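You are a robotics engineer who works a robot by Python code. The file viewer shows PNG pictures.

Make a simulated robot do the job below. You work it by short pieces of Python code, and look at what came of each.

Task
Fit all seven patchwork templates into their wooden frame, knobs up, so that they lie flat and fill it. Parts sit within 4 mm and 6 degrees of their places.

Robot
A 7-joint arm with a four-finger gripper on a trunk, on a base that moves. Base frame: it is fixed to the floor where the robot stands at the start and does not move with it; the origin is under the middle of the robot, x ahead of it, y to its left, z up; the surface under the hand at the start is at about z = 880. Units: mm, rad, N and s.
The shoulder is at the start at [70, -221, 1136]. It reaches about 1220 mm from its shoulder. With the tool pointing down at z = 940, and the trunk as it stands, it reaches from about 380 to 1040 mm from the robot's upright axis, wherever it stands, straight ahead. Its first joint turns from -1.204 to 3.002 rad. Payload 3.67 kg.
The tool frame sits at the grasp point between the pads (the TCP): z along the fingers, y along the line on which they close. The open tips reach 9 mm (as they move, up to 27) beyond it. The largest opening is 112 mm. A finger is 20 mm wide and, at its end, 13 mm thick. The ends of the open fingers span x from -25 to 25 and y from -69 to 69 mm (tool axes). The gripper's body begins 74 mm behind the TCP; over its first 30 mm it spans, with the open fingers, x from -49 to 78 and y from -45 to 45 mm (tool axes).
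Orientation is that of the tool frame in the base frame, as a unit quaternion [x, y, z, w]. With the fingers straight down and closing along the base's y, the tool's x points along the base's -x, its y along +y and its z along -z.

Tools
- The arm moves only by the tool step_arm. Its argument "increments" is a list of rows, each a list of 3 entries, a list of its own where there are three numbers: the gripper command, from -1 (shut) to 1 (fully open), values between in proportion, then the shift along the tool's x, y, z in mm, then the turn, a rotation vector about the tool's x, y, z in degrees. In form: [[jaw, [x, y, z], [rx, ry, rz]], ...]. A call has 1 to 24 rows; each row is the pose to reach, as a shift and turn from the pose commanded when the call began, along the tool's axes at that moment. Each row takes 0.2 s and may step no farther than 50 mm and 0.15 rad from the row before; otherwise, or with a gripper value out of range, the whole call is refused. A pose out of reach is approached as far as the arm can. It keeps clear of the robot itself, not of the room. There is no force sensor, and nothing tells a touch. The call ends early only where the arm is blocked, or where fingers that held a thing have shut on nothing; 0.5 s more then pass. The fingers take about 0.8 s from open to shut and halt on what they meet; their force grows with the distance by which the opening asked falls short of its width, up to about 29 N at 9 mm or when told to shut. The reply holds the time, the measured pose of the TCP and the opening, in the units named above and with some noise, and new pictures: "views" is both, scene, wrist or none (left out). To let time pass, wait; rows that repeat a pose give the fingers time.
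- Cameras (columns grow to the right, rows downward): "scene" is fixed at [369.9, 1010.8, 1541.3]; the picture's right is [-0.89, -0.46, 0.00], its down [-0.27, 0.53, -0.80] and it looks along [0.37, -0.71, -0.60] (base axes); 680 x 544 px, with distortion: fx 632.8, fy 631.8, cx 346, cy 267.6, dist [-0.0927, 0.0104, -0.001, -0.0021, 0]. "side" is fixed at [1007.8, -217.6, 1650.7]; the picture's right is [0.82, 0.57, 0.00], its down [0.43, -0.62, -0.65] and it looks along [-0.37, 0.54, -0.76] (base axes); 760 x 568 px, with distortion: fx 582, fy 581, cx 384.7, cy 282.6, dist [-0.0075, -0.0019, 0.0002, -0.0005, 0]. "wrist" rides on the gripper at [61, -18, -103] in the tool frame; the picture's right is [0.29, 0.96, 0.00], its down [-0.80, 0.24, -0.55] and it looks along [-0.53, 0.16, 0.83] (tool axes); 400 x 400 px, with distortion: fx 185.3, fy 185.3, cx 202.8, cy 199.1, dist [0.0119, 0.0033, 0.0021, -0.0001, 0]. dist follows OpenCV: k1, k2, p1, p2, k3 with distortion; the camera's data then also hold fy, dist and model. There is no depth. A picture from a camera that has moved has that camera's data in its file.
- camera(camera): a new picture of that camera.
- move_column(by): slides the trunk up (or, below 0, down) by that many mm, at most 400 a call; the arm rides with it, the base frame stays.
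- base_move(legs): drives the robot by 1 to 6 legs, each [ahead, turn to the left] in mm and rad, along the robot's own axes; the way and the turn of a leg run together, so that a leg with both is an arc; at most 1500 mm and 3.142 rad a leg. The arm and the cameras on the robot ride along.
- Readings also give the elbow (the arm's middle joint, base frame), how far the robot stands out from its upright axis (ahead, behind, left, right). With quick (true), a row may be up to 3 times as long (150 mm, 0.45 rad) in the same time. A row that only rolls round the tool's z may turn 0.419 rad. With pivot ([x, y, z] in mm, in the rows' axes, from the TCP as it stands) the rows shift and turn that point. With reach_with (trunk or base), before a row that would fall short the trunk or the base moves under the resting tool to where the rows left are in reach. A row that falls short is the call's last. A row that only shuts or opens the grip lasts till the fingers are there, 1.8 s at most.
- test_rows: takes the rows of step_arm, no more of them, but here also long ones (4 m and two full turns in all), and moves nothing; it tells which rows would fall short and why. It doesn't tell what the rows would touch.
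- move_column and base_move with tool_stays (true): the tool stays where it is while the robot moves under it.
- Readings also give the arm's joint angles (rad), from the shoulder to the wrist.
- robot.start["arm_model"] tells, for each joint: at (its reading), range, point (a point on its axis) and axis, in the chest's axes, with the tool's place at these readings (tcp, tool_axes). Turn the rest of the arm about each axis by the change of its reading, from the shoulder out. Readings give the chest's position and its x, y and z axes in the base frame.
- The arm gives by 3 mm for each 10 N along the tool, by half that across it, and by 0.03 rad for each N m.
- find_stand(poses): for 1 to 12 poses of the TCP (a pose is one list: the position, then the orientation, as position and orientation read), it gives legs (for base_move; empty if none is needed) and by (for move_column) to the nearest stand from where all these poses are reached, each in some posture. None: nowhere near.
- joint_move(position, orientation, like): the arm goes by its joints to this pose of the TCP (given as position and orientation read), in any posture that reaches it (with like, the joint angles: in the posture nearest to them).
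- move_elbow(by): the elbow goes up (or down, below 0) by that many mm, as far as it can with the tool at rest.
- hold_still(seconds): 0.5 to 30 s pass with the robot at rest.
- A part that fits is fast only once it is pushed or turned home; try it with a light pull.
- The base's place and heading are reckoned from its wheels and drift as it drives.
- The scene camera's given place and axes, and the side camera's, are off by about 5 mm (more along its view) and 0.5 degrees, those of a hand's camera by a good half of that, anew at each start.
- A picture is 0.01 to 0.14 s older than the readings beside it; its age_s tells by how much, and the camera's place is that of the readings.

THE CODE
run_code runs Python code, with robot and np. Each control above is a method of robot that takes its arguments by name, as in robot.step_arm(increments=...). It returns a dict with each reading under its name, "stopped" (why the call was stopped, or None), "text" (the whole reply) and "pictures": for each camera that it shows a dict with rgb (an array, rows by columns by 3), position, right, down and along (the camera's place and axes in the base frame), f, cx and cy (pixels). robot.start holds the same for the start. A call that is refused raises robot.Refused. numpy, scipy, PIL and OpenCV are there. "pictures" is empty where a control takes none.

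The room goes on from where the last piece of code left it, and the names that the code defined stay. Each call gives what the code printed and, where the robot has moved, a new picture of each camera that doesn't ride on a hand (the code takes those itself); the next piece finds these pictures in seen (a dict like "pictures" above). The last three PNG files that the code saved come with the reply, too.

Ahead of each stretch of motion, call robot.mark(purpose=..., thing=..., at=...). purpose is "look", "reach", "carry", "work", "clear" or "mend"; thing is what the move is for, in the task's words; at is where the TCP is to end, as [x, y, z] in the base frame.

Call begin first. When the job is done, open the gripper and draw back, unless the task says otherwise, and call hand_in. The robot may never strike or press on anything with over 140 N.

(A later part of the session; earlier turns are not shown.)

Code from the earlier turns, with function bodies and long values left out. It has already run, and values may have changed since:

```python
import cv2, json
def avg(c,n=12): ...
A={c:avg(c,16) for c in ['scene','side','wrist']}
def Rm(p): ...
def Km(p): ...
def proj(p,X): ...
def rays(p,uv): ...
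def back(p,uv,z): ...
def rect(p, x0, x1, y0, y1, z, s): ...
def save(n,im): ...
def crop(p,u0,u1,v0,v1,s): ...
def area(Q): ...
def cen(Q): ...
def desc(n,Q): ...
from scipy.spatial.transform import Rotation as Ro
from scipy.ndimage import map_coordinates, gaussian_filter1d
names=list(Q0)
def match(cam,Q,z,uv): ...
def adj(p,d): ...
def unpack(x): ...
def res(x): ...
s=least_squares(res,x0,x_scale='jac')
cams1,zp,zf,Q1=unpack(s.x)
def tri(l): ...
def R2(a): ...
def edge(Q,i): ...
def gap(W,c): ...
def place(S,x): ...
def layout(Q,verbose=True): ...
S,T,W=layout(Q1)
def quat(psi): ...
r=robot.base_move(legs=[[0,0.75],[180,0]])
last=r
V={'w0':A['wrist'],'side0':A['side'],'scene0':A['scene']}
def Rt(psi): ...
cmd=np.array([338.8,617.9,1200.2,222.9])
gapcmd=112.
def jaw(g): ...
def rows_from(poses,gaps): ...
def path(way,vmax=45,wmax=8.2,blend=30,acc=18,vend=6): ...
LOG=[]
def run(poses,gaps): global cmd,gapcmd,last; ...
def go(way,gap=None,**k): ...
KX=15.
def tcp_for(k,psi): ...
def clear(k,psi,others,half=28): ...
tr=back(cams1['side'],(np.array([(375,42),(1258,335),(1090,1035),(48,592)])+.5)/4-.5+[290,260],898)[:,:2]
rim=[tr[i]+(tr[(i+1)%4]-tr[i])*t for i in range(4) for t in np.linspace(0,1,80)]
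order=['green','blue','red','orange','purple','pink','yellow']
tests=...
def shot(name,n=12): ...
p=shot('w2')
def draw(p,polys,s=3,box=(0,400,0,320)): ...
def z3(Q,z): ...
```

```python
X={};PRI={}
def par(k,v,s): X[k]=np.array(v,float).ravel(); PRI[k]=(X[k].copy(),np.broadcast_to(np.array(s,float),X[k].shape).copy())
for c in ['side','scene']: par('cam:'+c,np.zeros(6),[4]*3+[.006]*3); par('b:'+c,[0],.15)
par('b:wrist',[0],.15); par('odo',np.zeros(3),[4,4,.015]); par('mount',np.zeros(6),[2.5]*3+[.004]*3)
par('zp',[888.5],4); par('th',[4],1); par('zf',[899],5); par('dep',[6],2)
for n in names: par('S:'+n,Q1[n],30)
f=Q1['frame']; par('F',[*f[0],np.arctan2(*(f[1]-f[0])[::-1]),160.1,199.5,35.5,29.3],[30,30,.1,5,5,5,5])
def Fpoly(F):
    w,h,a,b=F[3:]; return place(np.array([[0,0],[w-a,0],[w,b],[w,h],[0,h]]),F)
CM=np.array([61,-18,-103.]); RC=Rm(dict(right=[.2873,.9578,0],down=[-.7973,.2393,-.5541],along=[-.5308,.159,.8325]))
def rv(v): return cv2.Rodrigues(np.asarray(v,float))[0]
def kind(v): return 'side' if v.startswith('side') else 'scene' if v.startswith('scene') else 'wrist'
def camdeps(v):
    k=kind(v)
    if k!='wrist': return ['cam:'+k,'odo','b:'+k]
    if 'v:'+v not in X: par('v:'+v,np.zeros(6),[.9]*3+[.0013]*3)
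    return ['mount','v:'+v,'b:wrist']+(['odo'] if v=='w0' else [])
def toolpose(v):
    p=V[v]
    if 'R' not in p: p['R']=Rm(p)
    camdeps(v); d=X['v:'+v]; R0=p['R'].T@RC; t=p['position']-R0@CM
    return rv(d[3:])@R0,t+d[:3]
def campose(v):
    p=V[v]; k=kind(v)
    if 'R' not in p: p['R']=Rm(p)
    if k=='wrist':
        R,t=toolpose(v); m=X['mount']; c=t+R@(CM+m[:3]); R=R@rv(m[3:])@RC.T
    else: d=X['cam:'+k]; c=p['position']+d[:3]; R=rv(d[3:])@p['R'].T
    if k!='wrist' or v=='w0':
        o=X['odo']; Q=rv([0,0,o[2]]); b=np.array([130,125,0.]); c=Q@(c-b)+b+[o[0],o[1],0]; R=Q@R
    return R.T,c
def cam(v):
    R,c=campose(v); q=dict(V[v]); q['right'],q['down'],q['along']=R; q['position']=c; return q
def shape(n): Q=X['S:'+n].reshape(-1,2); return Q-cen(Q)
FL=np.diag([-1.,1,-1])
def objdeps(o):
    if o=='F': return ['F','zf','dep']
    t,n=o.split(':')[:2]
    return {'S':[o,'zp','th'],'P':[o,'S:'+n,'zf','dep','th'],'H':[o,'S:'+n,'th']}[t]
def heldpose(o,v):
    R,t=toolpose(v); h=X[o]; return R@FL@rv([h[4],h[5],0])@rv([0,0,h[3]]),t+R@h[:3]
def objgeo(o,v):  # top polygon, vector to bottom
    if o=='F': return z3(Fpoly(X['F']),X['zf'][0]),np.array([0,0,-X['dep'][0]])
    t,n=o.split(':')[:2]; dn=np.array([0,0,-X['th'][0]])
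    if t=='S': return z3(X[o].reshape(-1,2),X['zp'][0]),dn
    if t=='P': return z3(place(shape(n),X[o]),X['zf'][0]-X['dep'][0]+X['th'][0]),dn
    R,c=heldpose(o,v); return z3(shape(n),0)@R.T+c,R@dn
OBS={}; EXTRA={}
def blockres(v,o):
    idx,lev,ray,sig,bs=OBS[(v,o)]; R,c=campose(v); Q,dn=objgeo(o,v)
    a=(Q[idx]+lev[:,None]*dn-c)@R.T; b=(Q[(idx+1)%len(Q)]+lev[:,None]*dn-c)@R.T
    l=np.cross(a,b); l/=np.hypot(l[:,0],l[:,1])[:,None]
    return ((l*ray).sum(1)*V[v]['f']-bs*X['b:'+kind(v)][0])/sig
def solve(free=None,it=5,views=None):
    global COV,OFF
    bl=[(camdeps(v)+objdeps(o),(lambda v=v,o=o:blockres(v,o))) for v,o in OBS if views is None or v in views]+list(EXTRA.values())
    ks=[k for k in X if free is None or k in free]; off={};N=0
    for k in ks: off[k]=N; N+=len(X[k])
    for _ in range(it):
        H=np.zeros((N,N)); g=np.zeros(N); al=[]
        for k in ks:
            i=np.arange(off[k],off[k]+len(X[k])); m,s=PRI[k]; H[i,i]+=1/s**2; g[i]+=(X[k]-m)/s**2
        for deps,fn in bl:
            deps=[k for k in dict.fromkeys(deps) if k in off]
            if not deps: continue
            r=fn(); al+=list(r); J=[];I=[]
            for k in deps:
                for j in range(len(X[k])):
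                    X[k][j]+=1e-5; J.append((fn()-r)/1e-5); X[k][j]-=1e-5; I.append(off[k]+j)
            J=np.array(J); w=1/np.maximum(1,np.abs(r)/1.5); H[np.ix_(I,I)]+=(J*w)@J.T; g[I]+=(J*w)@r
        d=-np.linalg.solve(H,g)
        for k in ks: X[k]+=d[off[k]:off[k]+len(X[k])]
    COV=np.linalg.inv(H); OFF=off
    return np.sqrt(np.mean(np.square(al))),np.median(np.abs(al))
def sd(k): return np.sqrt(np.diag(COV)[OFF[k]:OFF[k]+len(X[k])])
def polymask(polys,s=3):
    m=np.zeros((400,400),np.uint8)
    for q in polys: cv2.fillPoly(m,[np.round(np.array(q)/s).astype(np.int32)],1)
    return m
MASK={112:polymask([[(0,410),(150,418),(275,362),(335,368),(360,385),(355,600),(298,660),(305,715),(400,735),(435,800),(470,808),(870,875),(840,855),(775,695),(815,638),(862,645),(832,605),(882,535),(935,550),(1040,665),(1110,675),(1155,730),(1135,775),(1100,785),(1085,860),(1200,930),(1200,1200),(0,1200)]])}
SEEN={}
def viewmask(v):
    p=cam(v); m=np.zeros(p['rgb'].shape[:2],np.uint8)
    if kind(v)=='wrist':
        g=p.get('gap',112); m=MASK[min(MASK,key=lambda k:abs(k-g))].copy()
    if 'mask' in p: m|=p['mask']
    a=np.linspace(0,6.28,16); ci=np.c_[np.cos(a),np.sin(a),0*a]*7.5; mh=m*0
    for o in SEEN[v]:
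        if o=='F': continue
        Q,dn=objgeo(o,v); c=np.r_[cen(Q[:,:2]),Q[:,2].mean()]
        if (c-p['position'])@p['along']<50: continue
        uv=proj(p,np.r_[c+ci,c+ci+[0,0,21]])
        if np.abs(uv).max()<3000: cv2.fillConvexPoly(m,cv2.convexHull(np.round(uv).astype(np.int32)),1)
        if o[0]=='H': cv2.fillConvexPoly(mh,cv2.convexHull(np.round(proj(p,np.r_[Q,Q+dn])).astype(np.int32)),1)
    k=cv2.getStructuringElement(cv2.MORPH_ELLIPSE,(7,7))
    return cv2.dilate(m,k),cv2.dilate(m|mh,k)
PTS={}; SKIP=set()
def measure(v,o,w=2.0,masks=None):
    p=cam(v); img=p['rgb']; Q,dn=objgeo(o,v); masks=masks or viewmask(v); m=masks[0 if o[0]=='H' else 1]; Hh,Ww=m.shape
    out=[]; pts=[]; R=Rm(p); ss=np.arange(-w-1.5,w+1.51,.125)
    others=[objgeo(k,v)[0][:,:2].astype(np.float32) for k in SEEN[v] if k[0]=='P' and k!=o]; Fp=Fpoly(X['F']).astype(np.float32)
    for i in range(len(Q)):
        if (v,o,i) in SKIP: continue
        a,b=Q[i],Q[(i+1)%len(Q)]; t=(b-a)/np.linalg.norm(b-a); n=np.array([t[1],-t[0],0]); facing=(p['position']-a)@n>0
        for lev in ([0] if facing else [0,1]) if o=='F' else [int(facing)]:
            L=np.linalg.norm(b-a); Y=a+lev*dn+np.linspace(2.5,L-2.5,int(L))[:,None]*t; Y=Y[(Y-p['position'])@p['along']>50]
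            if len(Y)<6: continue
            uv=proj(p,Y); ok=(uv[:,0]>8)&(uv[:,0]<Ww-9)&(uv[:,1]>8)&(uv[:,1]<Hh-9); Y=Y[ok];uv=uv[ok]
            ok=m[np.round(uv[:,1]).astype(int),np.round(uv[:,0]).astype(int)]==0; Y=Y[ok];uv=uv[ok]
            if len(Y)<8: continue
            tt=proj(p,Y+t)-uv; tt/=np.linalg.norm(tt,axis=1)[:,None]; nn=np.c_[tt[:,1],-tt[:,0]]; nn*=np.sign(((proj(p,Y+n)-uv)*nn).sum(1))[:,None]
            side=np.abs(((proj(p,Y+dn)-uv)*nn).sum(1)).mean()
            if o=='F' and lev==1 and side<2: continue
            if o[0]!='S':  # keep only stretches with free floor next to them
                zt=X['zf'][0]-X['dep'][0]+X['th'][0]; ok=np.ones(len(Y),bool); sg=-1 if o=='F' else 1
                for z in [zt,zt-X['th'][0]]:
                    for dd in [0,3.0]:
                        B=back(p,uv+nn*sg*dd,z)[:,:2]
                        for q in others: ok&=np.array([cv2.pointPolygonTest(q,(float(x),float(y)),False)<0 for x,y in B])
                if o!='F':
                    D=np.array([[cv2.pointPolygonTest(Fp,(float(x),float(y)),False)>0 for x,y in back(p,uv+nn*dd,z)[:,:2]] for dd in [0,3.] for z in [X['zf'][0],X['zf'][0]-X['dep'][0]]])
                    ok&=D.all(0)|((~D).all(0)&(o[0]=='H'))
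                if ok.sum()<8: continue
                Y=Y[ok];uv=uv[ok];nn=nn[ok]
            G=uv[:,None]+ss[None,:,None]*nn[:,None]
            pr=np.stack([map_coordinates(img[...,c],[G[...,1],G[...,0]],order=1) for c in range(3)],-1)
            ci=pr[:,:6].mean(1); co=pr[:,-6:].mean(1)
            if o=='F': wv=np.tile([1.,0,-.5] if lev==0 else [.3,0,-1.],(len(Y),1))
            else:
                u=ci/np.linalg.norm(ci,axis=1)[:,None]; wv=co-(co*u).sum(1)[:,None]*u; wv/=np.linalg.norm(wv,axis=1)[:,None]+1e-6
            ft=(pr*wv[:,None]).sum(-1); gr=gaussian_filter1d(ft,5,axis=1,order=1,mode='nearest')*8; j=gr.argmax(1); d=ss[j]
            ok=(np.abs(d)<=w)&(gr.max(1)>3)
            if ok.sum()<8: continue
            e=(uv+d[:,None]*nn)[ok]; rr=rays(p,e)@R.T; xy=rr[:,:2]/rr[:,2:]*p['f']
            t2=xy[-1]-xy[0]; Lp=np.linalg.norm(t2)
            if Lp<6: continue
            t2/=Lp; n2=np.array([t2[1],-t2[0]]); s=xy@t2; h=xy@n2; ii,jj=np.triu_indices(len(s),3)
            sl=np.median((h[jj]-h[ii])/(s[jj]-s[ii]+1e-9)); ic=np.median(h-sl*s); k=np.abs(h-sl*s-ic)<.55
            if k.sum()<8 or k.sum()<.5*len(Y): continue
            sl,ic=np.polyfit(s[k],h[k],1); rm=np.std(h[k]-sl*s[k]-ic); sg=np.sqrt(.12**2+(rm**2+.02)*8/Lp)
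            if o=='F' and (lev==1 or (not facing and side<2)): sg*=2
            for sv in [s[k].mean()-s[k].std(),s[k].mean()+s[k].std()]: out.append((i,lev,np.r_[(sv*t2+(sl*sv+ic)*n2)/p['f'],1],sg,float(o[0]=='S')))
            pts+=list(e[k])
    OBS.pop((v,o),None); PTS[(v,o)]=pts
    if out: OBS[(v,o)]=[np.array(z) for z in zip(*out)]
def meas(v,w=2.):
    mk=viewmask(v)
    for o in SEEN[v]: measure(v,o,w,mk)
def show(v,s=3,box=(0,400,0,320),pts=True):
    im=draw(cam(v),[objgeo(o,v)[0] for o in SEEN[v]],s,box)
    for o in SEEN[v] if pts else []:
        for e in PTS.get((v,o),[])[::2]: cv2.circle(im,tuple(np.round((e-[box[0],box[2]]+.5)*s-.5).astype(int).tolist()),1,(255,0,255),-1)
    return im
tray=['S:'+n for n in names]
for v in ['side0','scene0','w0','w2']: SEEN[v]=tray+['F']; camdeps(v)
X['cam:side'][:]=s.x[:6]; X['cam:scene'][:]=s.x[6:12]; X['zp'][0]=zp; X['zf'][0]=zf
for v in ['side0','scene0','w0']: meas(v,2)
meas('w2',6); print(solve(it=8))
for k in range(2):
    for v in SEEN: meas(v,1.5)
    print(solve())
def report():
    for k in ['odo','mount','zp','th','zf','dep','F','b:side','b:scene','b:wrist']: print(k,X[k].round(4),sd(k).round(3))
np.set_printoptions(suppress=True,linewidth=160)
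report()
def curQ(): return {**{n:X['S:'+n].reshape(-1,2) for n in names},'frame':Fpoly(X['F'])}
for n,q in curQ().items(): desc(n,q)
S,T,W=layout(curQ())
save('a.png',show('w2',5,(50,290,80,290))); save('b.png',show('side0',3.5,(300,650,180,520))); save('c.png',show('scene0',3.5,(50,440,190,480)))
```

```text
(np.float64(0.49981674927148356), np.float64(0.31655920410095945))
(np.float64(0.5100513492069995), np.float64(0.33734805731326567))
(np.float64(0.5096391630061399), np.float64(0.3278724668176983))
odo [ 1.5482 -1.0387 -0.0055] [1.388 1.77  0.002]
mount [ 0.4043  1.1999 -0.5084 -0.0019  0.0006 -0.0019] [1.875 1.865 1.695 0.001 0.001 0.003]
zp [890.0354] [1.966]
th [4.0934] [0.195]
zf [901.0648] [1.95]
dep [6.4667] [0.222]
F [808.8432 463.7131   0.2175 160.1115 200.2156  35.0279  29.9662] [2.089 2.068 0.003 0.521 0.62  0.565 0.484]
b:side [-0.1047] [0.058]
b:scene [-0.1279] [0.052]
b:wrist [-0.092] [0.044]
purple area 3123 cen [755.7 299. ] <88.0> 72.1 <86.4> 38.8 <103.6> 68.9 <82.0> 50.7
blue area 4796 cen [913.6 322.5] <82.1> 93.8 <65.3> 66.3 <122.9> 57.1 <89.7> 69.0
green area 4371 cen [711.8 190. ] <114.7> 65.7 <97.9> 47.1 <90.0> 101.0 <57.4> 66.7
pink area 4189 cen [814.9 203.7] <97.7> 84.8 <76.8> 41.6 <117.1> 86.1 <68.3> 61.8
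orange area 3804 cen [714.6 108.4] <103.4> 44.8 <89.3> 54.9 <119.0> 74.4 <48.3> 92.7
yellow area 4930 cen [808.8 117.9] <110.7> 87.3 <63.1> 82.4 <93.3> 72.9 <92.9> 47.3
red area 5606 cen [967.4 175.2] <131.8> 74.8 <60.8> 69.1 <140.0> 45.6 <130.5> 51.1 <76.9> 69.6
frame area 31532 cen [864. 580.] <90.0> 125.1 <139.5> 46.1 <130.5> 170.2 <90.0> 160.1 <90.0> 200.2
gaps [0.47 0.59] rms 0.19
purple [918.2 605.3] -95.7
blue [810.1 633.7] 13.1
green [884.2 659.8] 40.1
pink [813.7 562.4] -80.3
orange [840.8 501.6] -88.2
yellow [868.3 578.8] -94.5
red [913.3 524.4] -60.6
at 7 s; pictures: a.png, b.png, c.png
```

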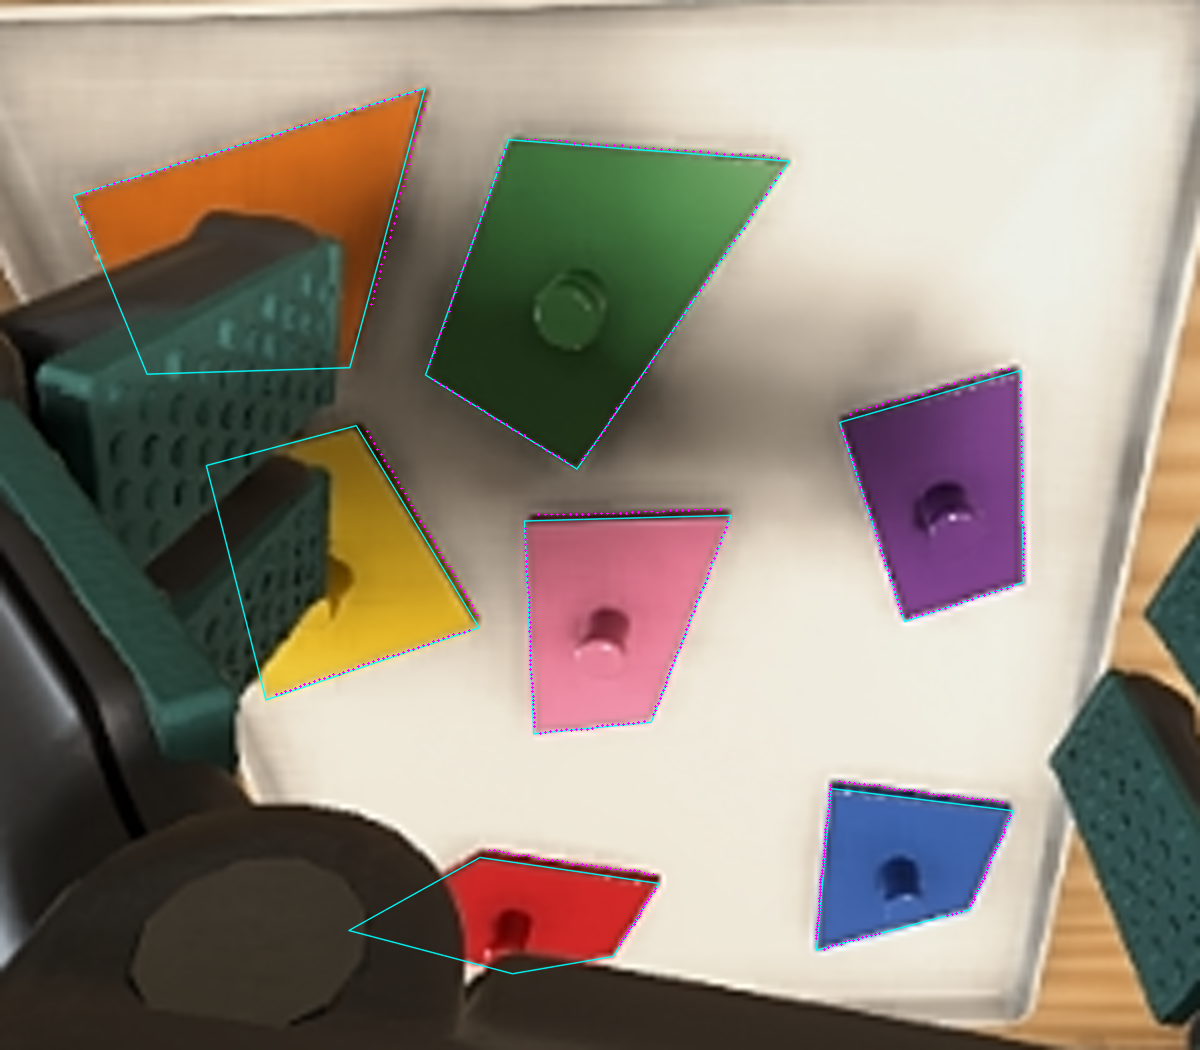

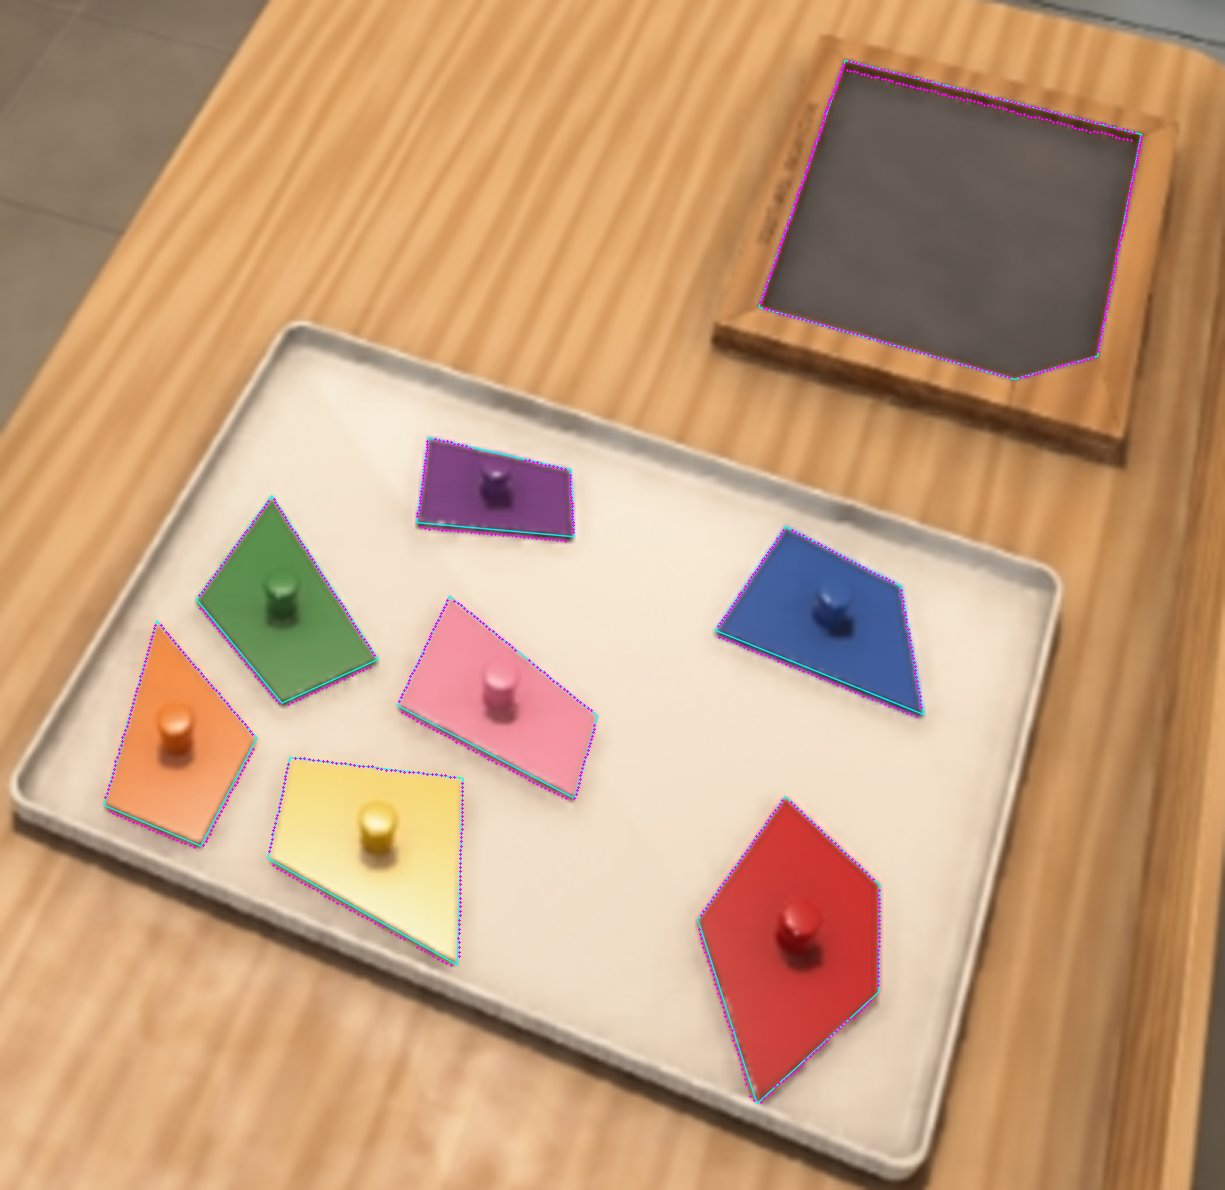

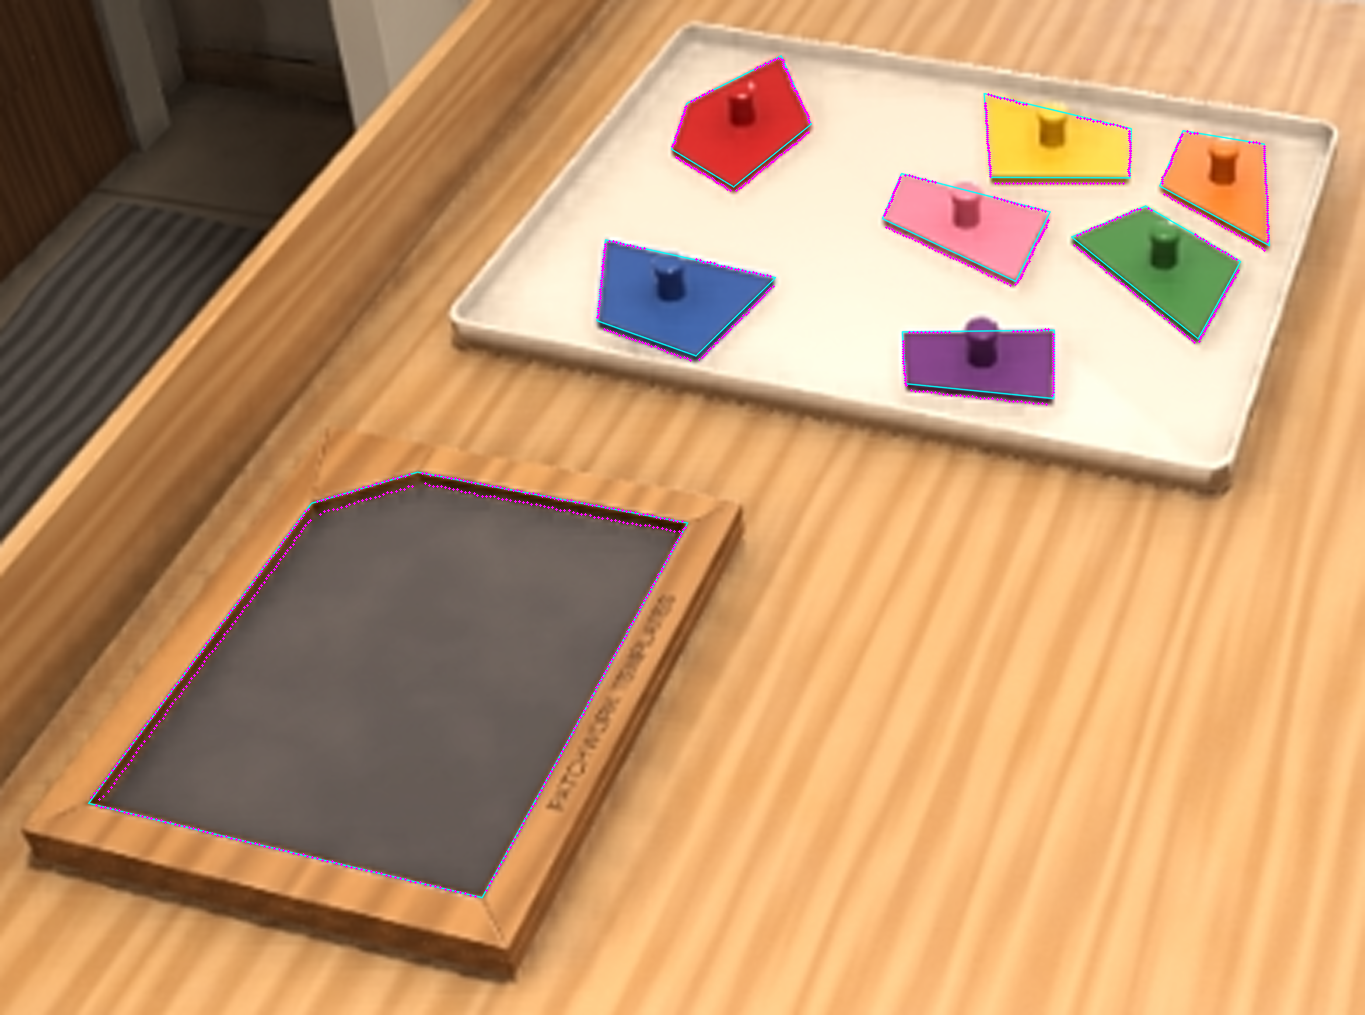

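```python
k=cen(curQ()['green']); xy=tcp_for(k,160)
go([[*xy,952,160]],gap=28,vmax=22)
p=shot('w3'); SEEN['w3']=tray; camdeps('w3')
V['side3']=avg('side',3); V['scene3']=avg('scene',3)
save('a.png',show('w3'))
save('b.png',np.hstack([crop(V['scene3'],330,440,160,300,6),crop(V['side3'],325,435,255,395,6)]))
```

```text
t 9.3 cmd [725.88 184.9  952.   160.  ] read [727.2, 185.3, 950.4] [0.175, 0.985, 0.0, 0.0] gap 27.7 q [2.883, 0.583, -0.098, 2.395, -0.997, -0.646, 1.716] chest z 1136.5
at 9 s; pictures: scene, side, a.png, b.png
```

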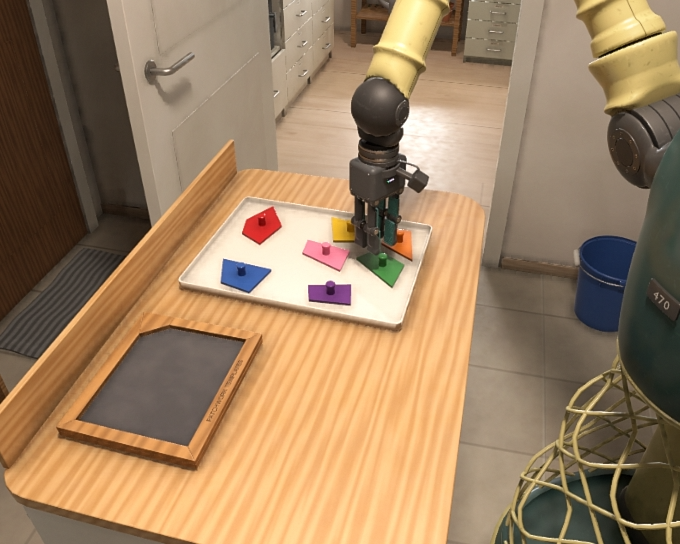

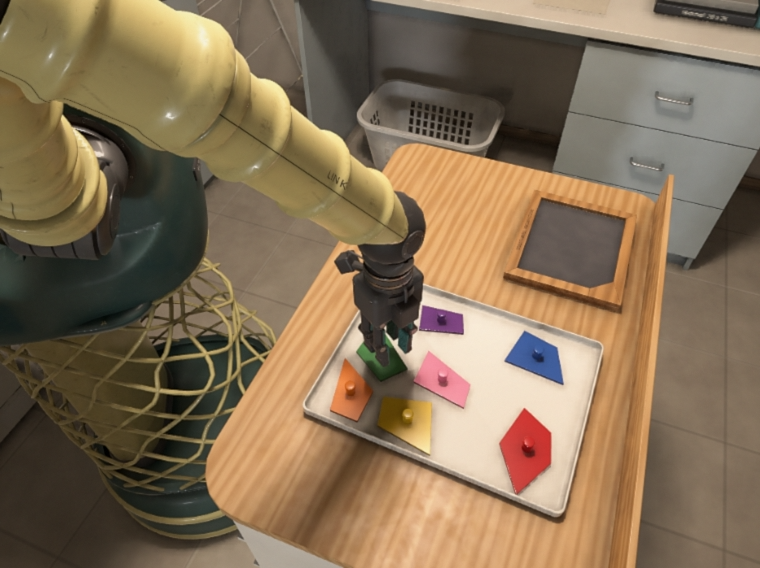

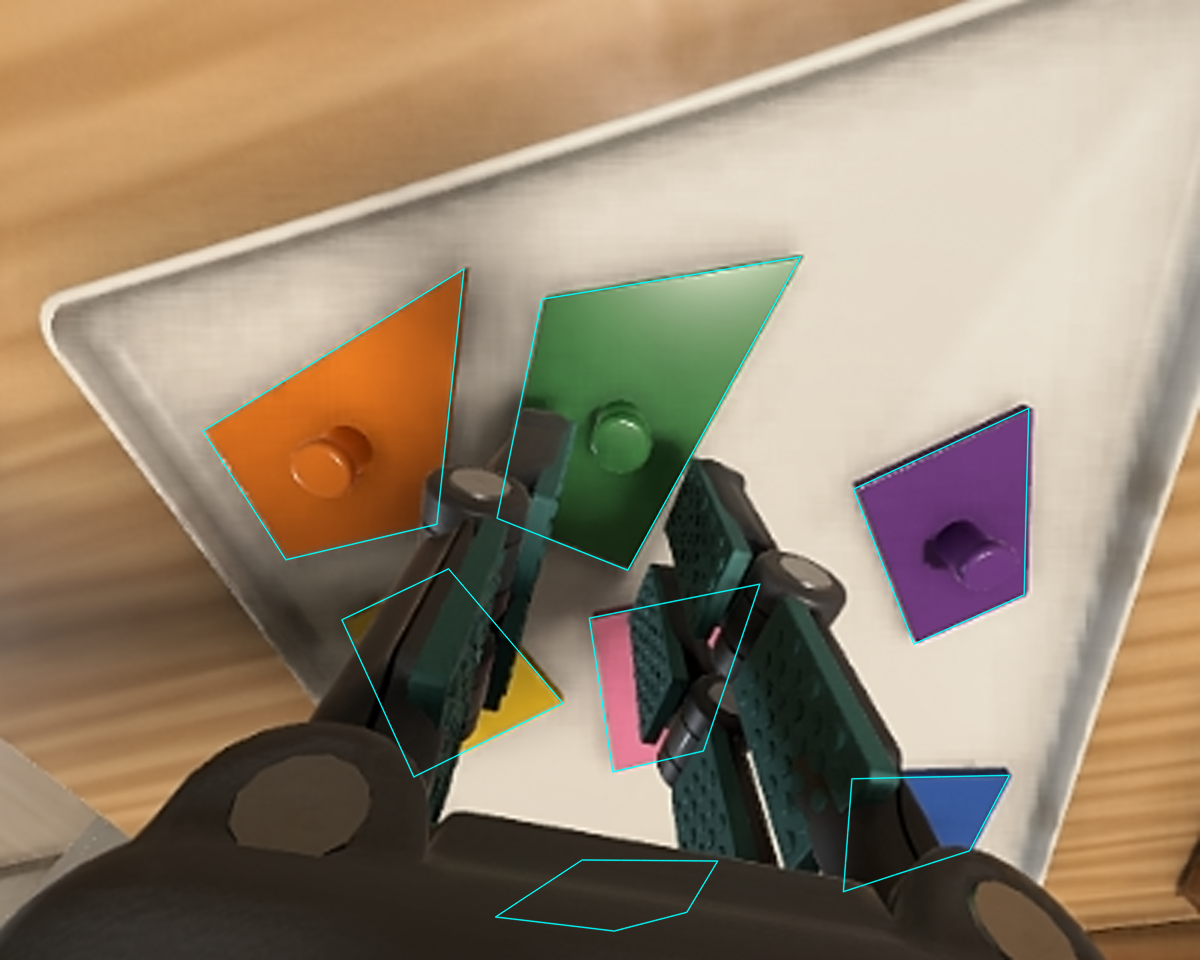

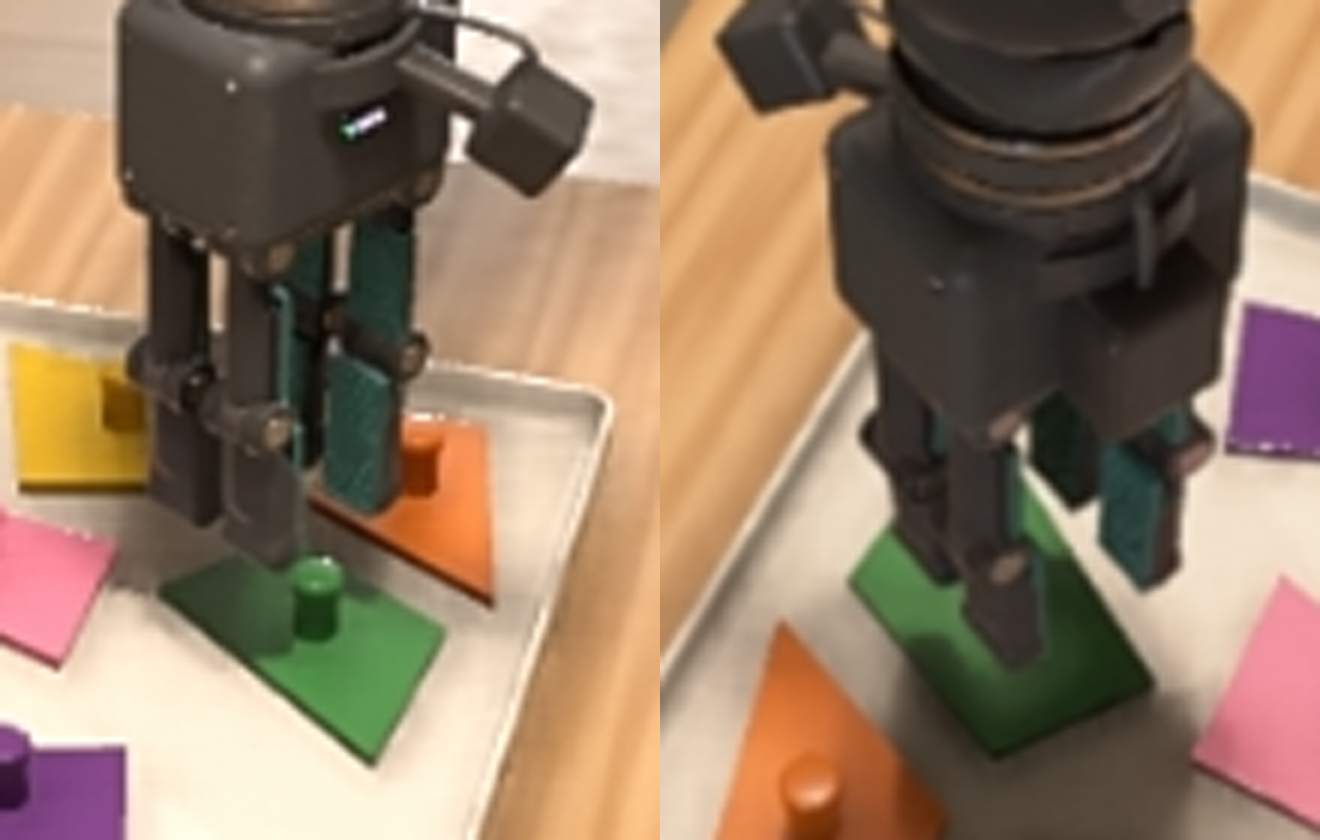

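```python
MASK[28]=polymask([[(0,920),(130,830),(185,765),(250,728),(308,715),(422,530),(420,480),(445,463),(485,460),(522,405),(560,408),(578,420),(555,520),(503,710),(482,718),(445,812),(672,840),(668,785),(655,765),(660,742),(638,745),(626,605),(645,562),(670,562),(663,515),(692,455),(742,470),(778,547),(830,560),(850,600),(836,630),(945,845),(1000,850),(1070,905),(1110,960),(1200,1100),(1200,1200),(0,1200)]])
meas('w3',2); print(solve()); meas('w3',1.5); print(solve()); report()
S,T,W=layout(curQ())
def pads(v,g,zt):
    R,t=toolpose(v); return [np.array([[x0,s*g/2,zt],[x1,s*g/2,zt],[x1,s*g/2,zt-45],[x0,s*g/2,zt-45]])@R.T+t for s in (1,-1) for x0,x1 in ((5,25),(-25,-5))]
print(toolpose('w3'))
save('a.png',draw(cam('w3'),pads('w3',27.8,26.5),9,(140,290,120,260)))
save('b.png',np.hstack([draw(cam('w2'),pads('w2',111.9,9),8,(50,130,110,240)),draw(cam('w2'),pads('w2',111.9,9),8,(250,350,170,300))]))
save('c.png',np.hstack([draw(cam('scene3'),pads('w3',27.8,26.5),10,(345,415,200,290)),draw(cam('side3'),pads('w3',27.8,26.5),10,(350,420,300,390))]))
```

```text
(np.float64(0.5439951492459228), np.float64(0.3416524333952331))
(np.float64(0.5349240198941646), np.float64(0.33605077850674026))
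odo [ 1.4086 -0.7204 -0.0054] [1.288 1.646 0.002]
mount [ 0.1672  1.4687 -0.4717 -0.0016 -0.0001 -0.002 ] [1.775 1.768 1.679 0.001 0.001 0.003]
zp [890.3974] [1.877]
th [4.0816] [0.161]
zf [901.4066] [1.867]
dep [6.461] [0.222]
F [808.8253 464.1167   0.2176 159.9957 200.1185  34.9855  29.9346] [1.956 1.936 0.003 0.49  0.577 0.563 0.482]
b:side [-0.0638] [0.043]
b:scene [-0.0987] [0.039]
b:wrist [-0.0656] [0.035]
gaps [0.7  0.57] rms 0.19
purple [918.1 605.6] -95.8
blue [810.  634.1] 13.0
green [884.1 660.3] 40.1
pink [813.6 562.6] -80.3
orange [840.7 501.8] -88.1
yellow [868.2 579.1] -94.4
red [913.3 524.7] -60.7
(array([[-0.93990727,  0.34142174, -0.00235013],
       [ 0.34142624,  0.93990668, -0.00188608],
       [ 0.00156495, -0.00257514, -0.99999546]]), array([727.26512613, 184.71917723, 951.44462551]))
at 9 s; pictures: a.png, b.png, c.png
```

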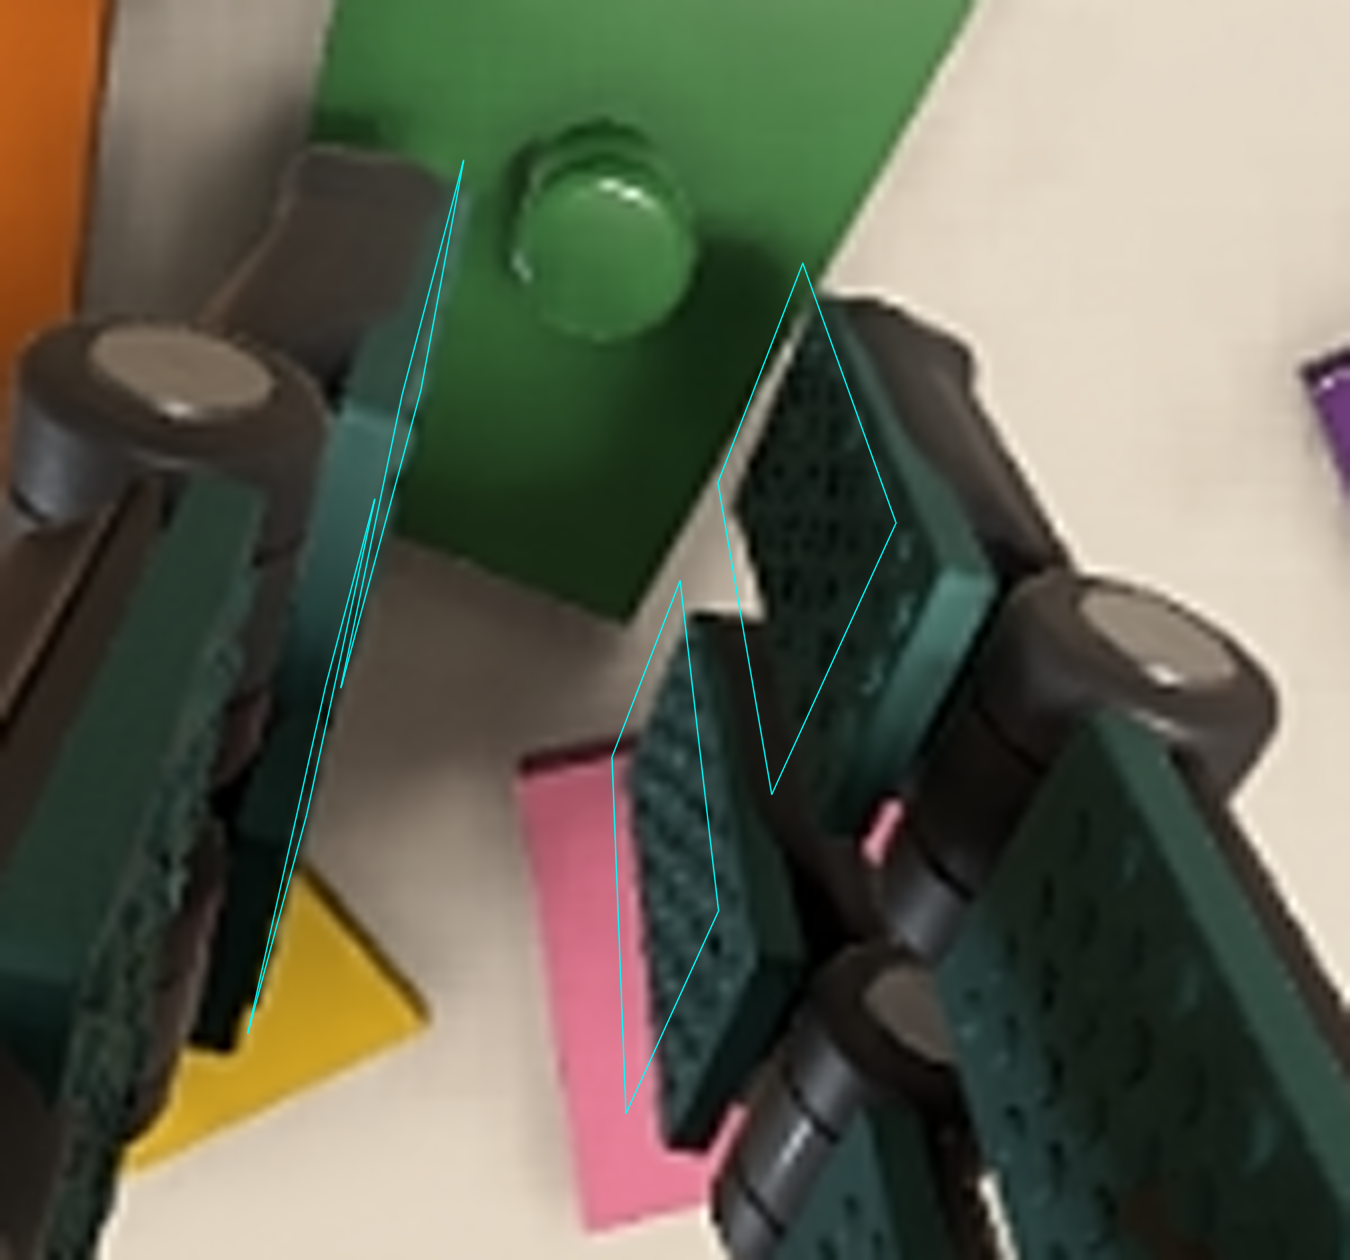

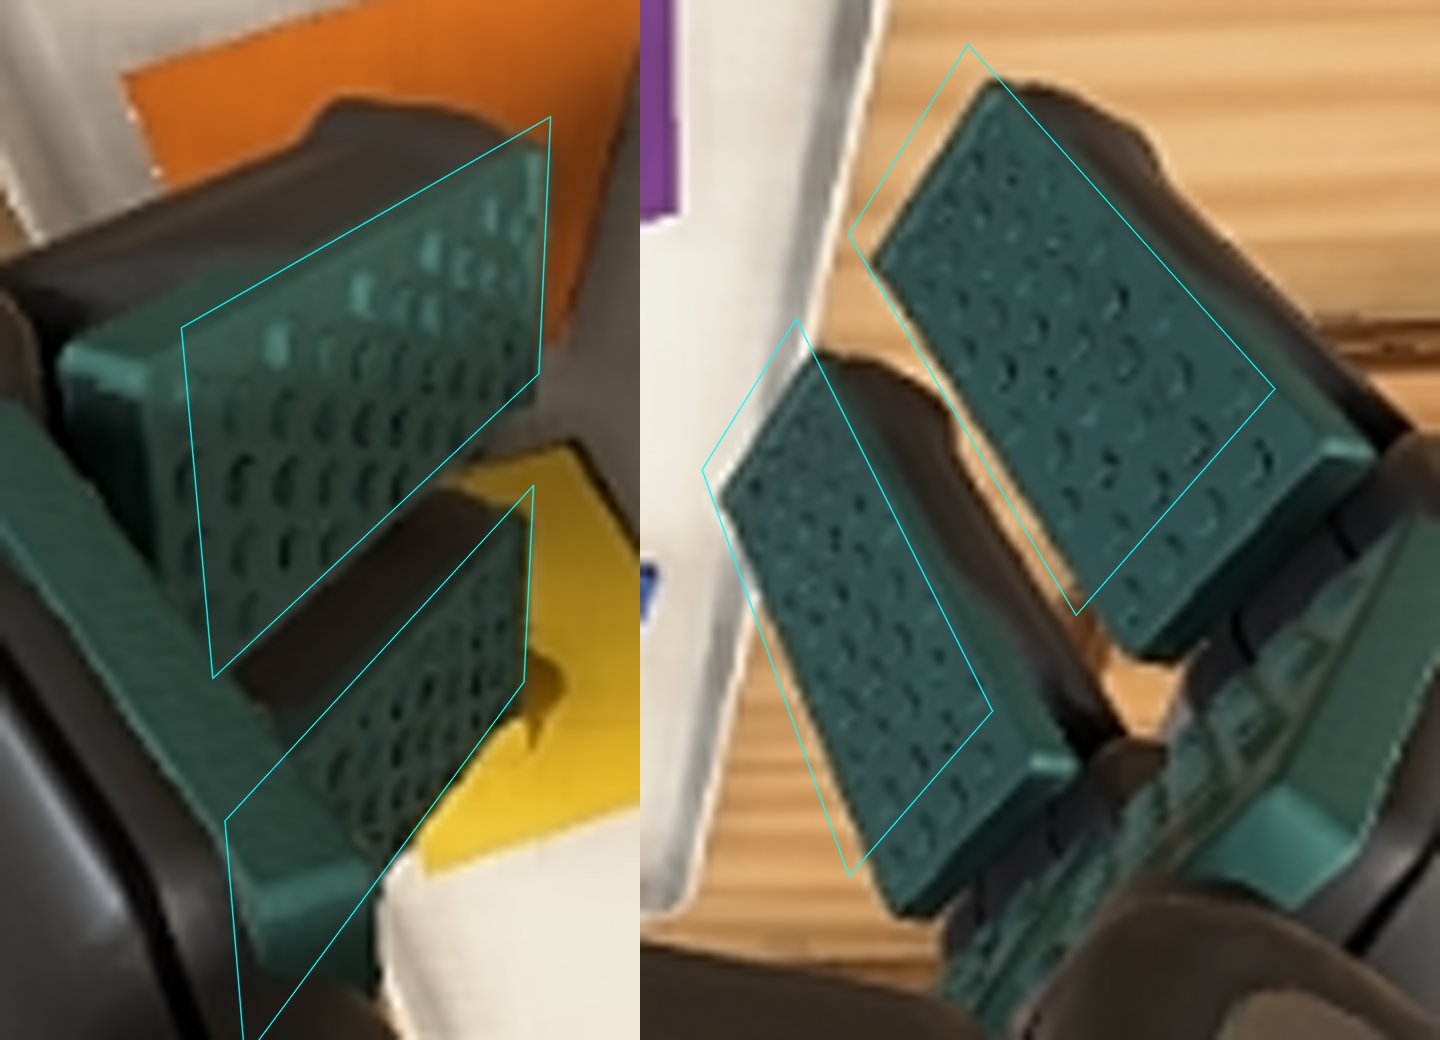

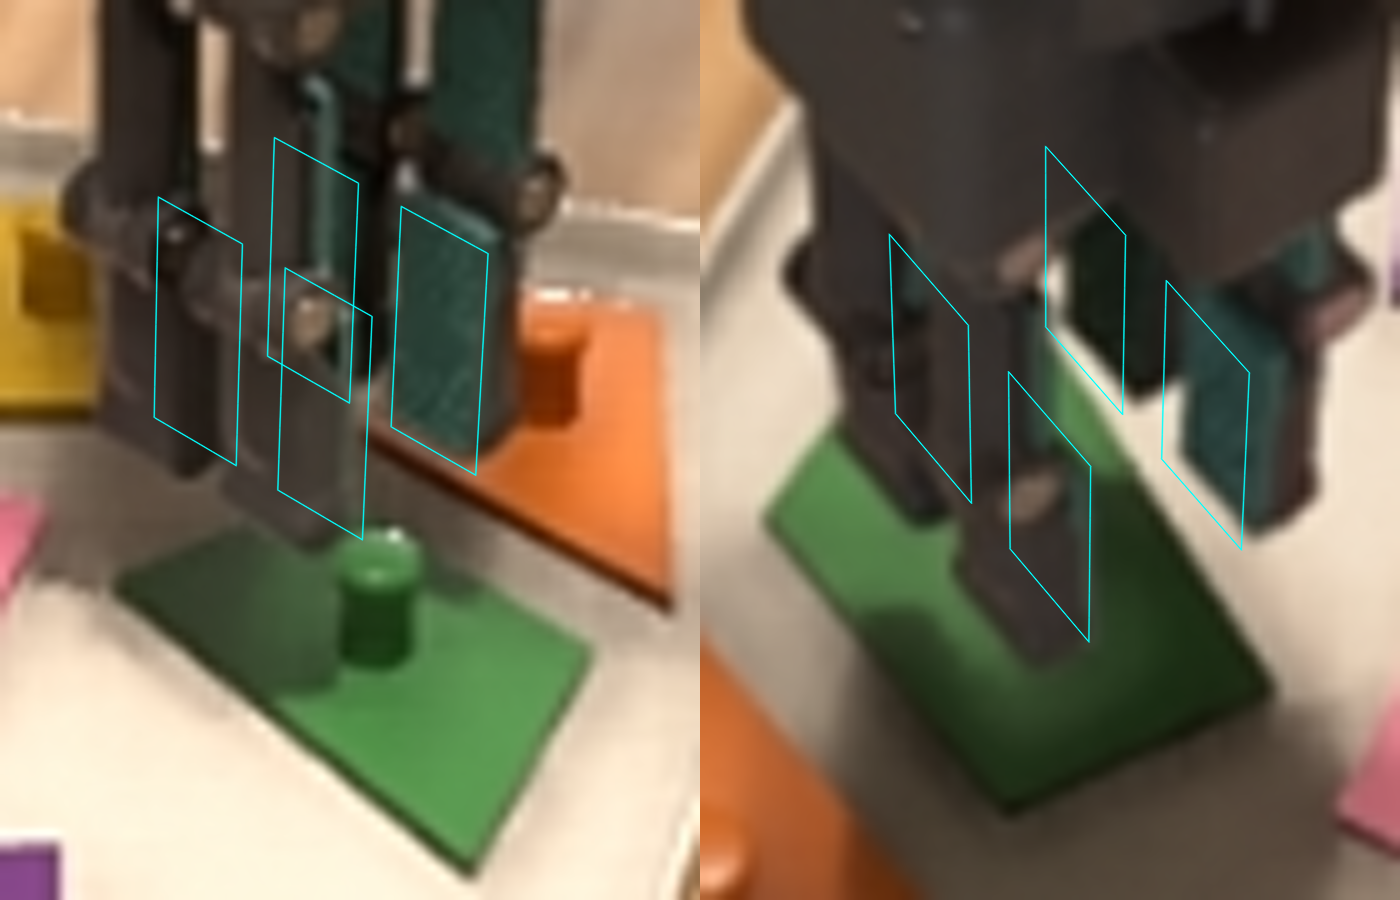

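```python
par('pad',[0.3,47,8.6,26.4],[.5,3,.6,.8])
PC=[]
for (a,b),x,sgn,top in [((815,292),25,1,0),((731,513),5,1,0),((692,613),-5,1,0),((628,775),-25,1,0),((945,575),25,1,1),((762,955),-5,1,1),((668,1147),-25,1,1),((468,195),25,-1,0),((412,425),25,-1,1)]:
    PC.append((140+(a+.5)/9-.5,120+(b+.5)/9-.5,x,sgn*13.95,top,3))
for (a,b),x,top in [((990,80),25,0),((872,265),5,0),((815,352),-5,0),((718,500),-25,0),((1325,445),25,1),((1122,655),5,1),((1035,760),-5,1),((898,918),-25,1)]:
    PC.append((170+(a+.5)/8-.5,170+(b+.5)/8-.5,x,56,top,2))
for (a,b),x,top in [((545,148),25,0),((540,400),5,0),((530,520),-5,0),((525,705),-25,0),((150,372),25,1)]:
    PC.append((50+(a+.5)/8-.5,110+(b+.5)/8-.5,x,-56,top,2))
PC=np.array(PC)
def padres():
    e,L=X['pad'][:2]; x=PC[:,2]+e*np.sign(np.sign(PC[:,2])*15-PC[:,2]); Y=np.c_[x,PC[:,3],X['pad'][PC[:,5].astype(int)]-L*PC[:,4]]
    R,t=toolpose('w3'); return ((proj(cam('w3'),Y@R.T+t)-PC[:,:2])/.7).ravel()
EXTRA['pad']=(['mount','pad'],padres)
print(solve()); report(); print(X['pad'],padres().std())
S,T,W=layout(curQ())
for v in ['w2','w3']:
    R,t=toolpose(v); print(v,t.round(2),(t-V[v]['cmd'][:3]).round(2),np.degrees(np.arctan2(R[1,0],R[0,0])))
k=cen(curQ()['green']); print(k,R.T@(np.r_[k,X['zp'][0]]-t))
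a=np.linspace(0,6.283,13)[:-1]; ci=np.c_[np.cos(a),np.sin(a)]
save('a.png',draw(cam('w3'),[z3(cen(curQ()[n])+ci*r_,X['zp'][0]+h) for n in names for r_,h in ((6.5,0),(7.3,19))],5,(60,350,70,230)))
print(V['w3']['rgb'][130,235:250].round(), V['w3']['rgb'][170,337:349].round())
```

```text
(np.float64(0.7153891545337703), np.float64(0.3664943208261391))
odo [ 1.0699 -0.2963 -0.0058] [1.213 1.522 0.002]
mount [ 0.382   0.3077  2.7237 -0.002   0.0005 -0.0002] [0.187 0.207 0.549 0.001 0.001 0.002]
zp [887.1277] [1.04]
th [4.0779] [0.161]
zf [898.1711] [1.03]
dep [6.4684] [0.222]
F [808.8646 463.0397   0.2157 160.113  200.2457  35.0375  29.9791] [0.931 0.974 0.002 0.481 0.568 0.563 0.482]
b:side [-0.0635] [0.043]
b:scene [-0.099] [0.039]
b:wrist [-0.0664] [0.035]
[ 0.42190325 44.83665274  8.38566945 26.03019708] 1.4076916284932297
gaps [0.66 0.6 ] rms 0.19
purple [918.5 604.4] -95.8
blue [810.4 633.1] 13.0
green [884.6 659.1] 40.1
pink [813.9 561.6] -80.3
orange [840.8 500.7] -88.1
yellow [868.5 578. ] -94.4
red [913.4 523.5] -60.7
w2 [ 700.68  235.64 1030.01] [0.68 0.64 0.01] 172.027673046128
w3 [727.35 184.64 951.51] [ 1.47 -0.26 -0.49] 160.03648923849062
[711.2888303  189.49220968] [16.66734872 -0.74839943 64.40988733]
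[[ 85. 136.  80.]
 [ 85. 136.  80.]
 [ 86. 137.  80.]
 [ 87. 138.  81.]
 [ 86. 138.  81.]
 [ 88. 137.  81.]
 [ 88. 128.  77.]
 [117. 141. 100.]
 [198. 204. 174.]
 [218. 211. 190.]
 [221. 209. 191.]
 [222. 210. 192.]
 [224. 212. 193.]
 [226. 214. 196.]
 [226. 215. 196.]] [[103.  55. 116.]
 [103.  55. 116.]
 [104.  56. 117.]
 [105.  56. 117.]
 [102.  56. 112.]
 [ 97.  58.  98.]
 [175. 150. 162.]
 [206. 189. 182.]
 [203. 189. 174.]
 [206. 192. 176.]
 [210. 196. 179.]
 [213. 200. 183.]]
at 9 s; pictures: a.png
```

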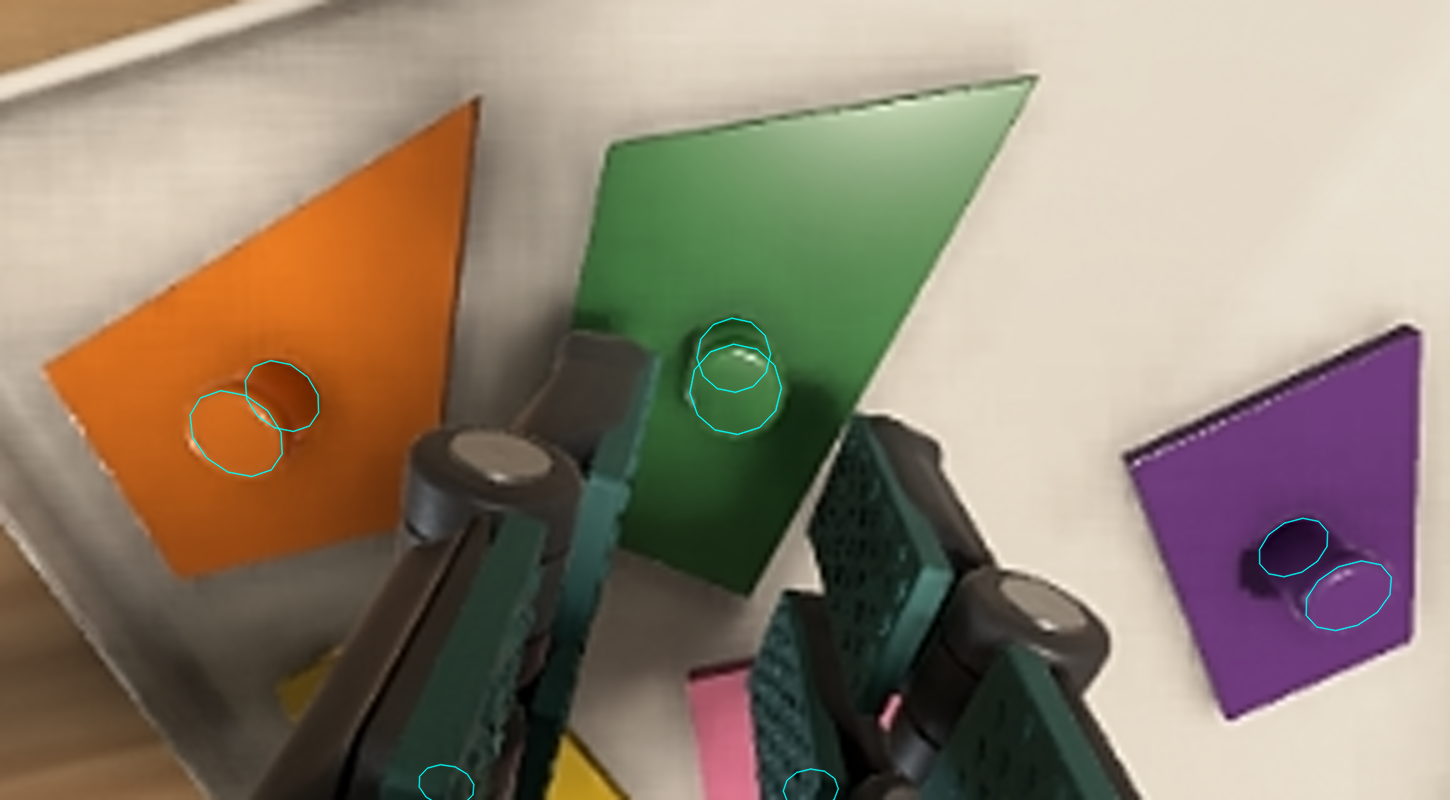

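```python
def yawof(R): return np.degrees(np.arctan2(R[1,0],R[0,0]))%360
def grasp_cmd(n,v):
    R,t=toolpose(v); k=np.r_[cen(curQ()[n]),X['zp'][0]]
    return np.r_[V[v]['cmd'][:3]+(k-R@[KX,0,32]-t),V[v]['cmd'][3]]
g=grasp_cmd('green','w3'); print(g)
ps=path([g],vmax=15,vend=3)
run(np.r_[ps,[g]],[28]*len(ps)+[7])
p=shot('w4'); SEEN['w4']=tray; camdeps('w4')
save('a.png',show('w4'))
V['side4']=avg('side',3); V['scene4']=avg('scene',3)
save('b.png',np.hstack([crop(V['scene4'],330,440,160,300,6),crop(V['side4'],325,435,255,395,6)]))
```

```text
[723.98517709 184.70120025 919.594519   160.        ]
t 11.2 cmd [723.99 184.7  919.59 160.  ] read [725.2, 185.5, 919.0] [0.175, 0.985, -0.001, -0.001] gap 15.7 q [2.806, 0.557, -0.108, 2.402, -1.051, -0.56, 1.765] chest z 1134.9
at 11 s; pictures: scene, side, a.png, b.png
```

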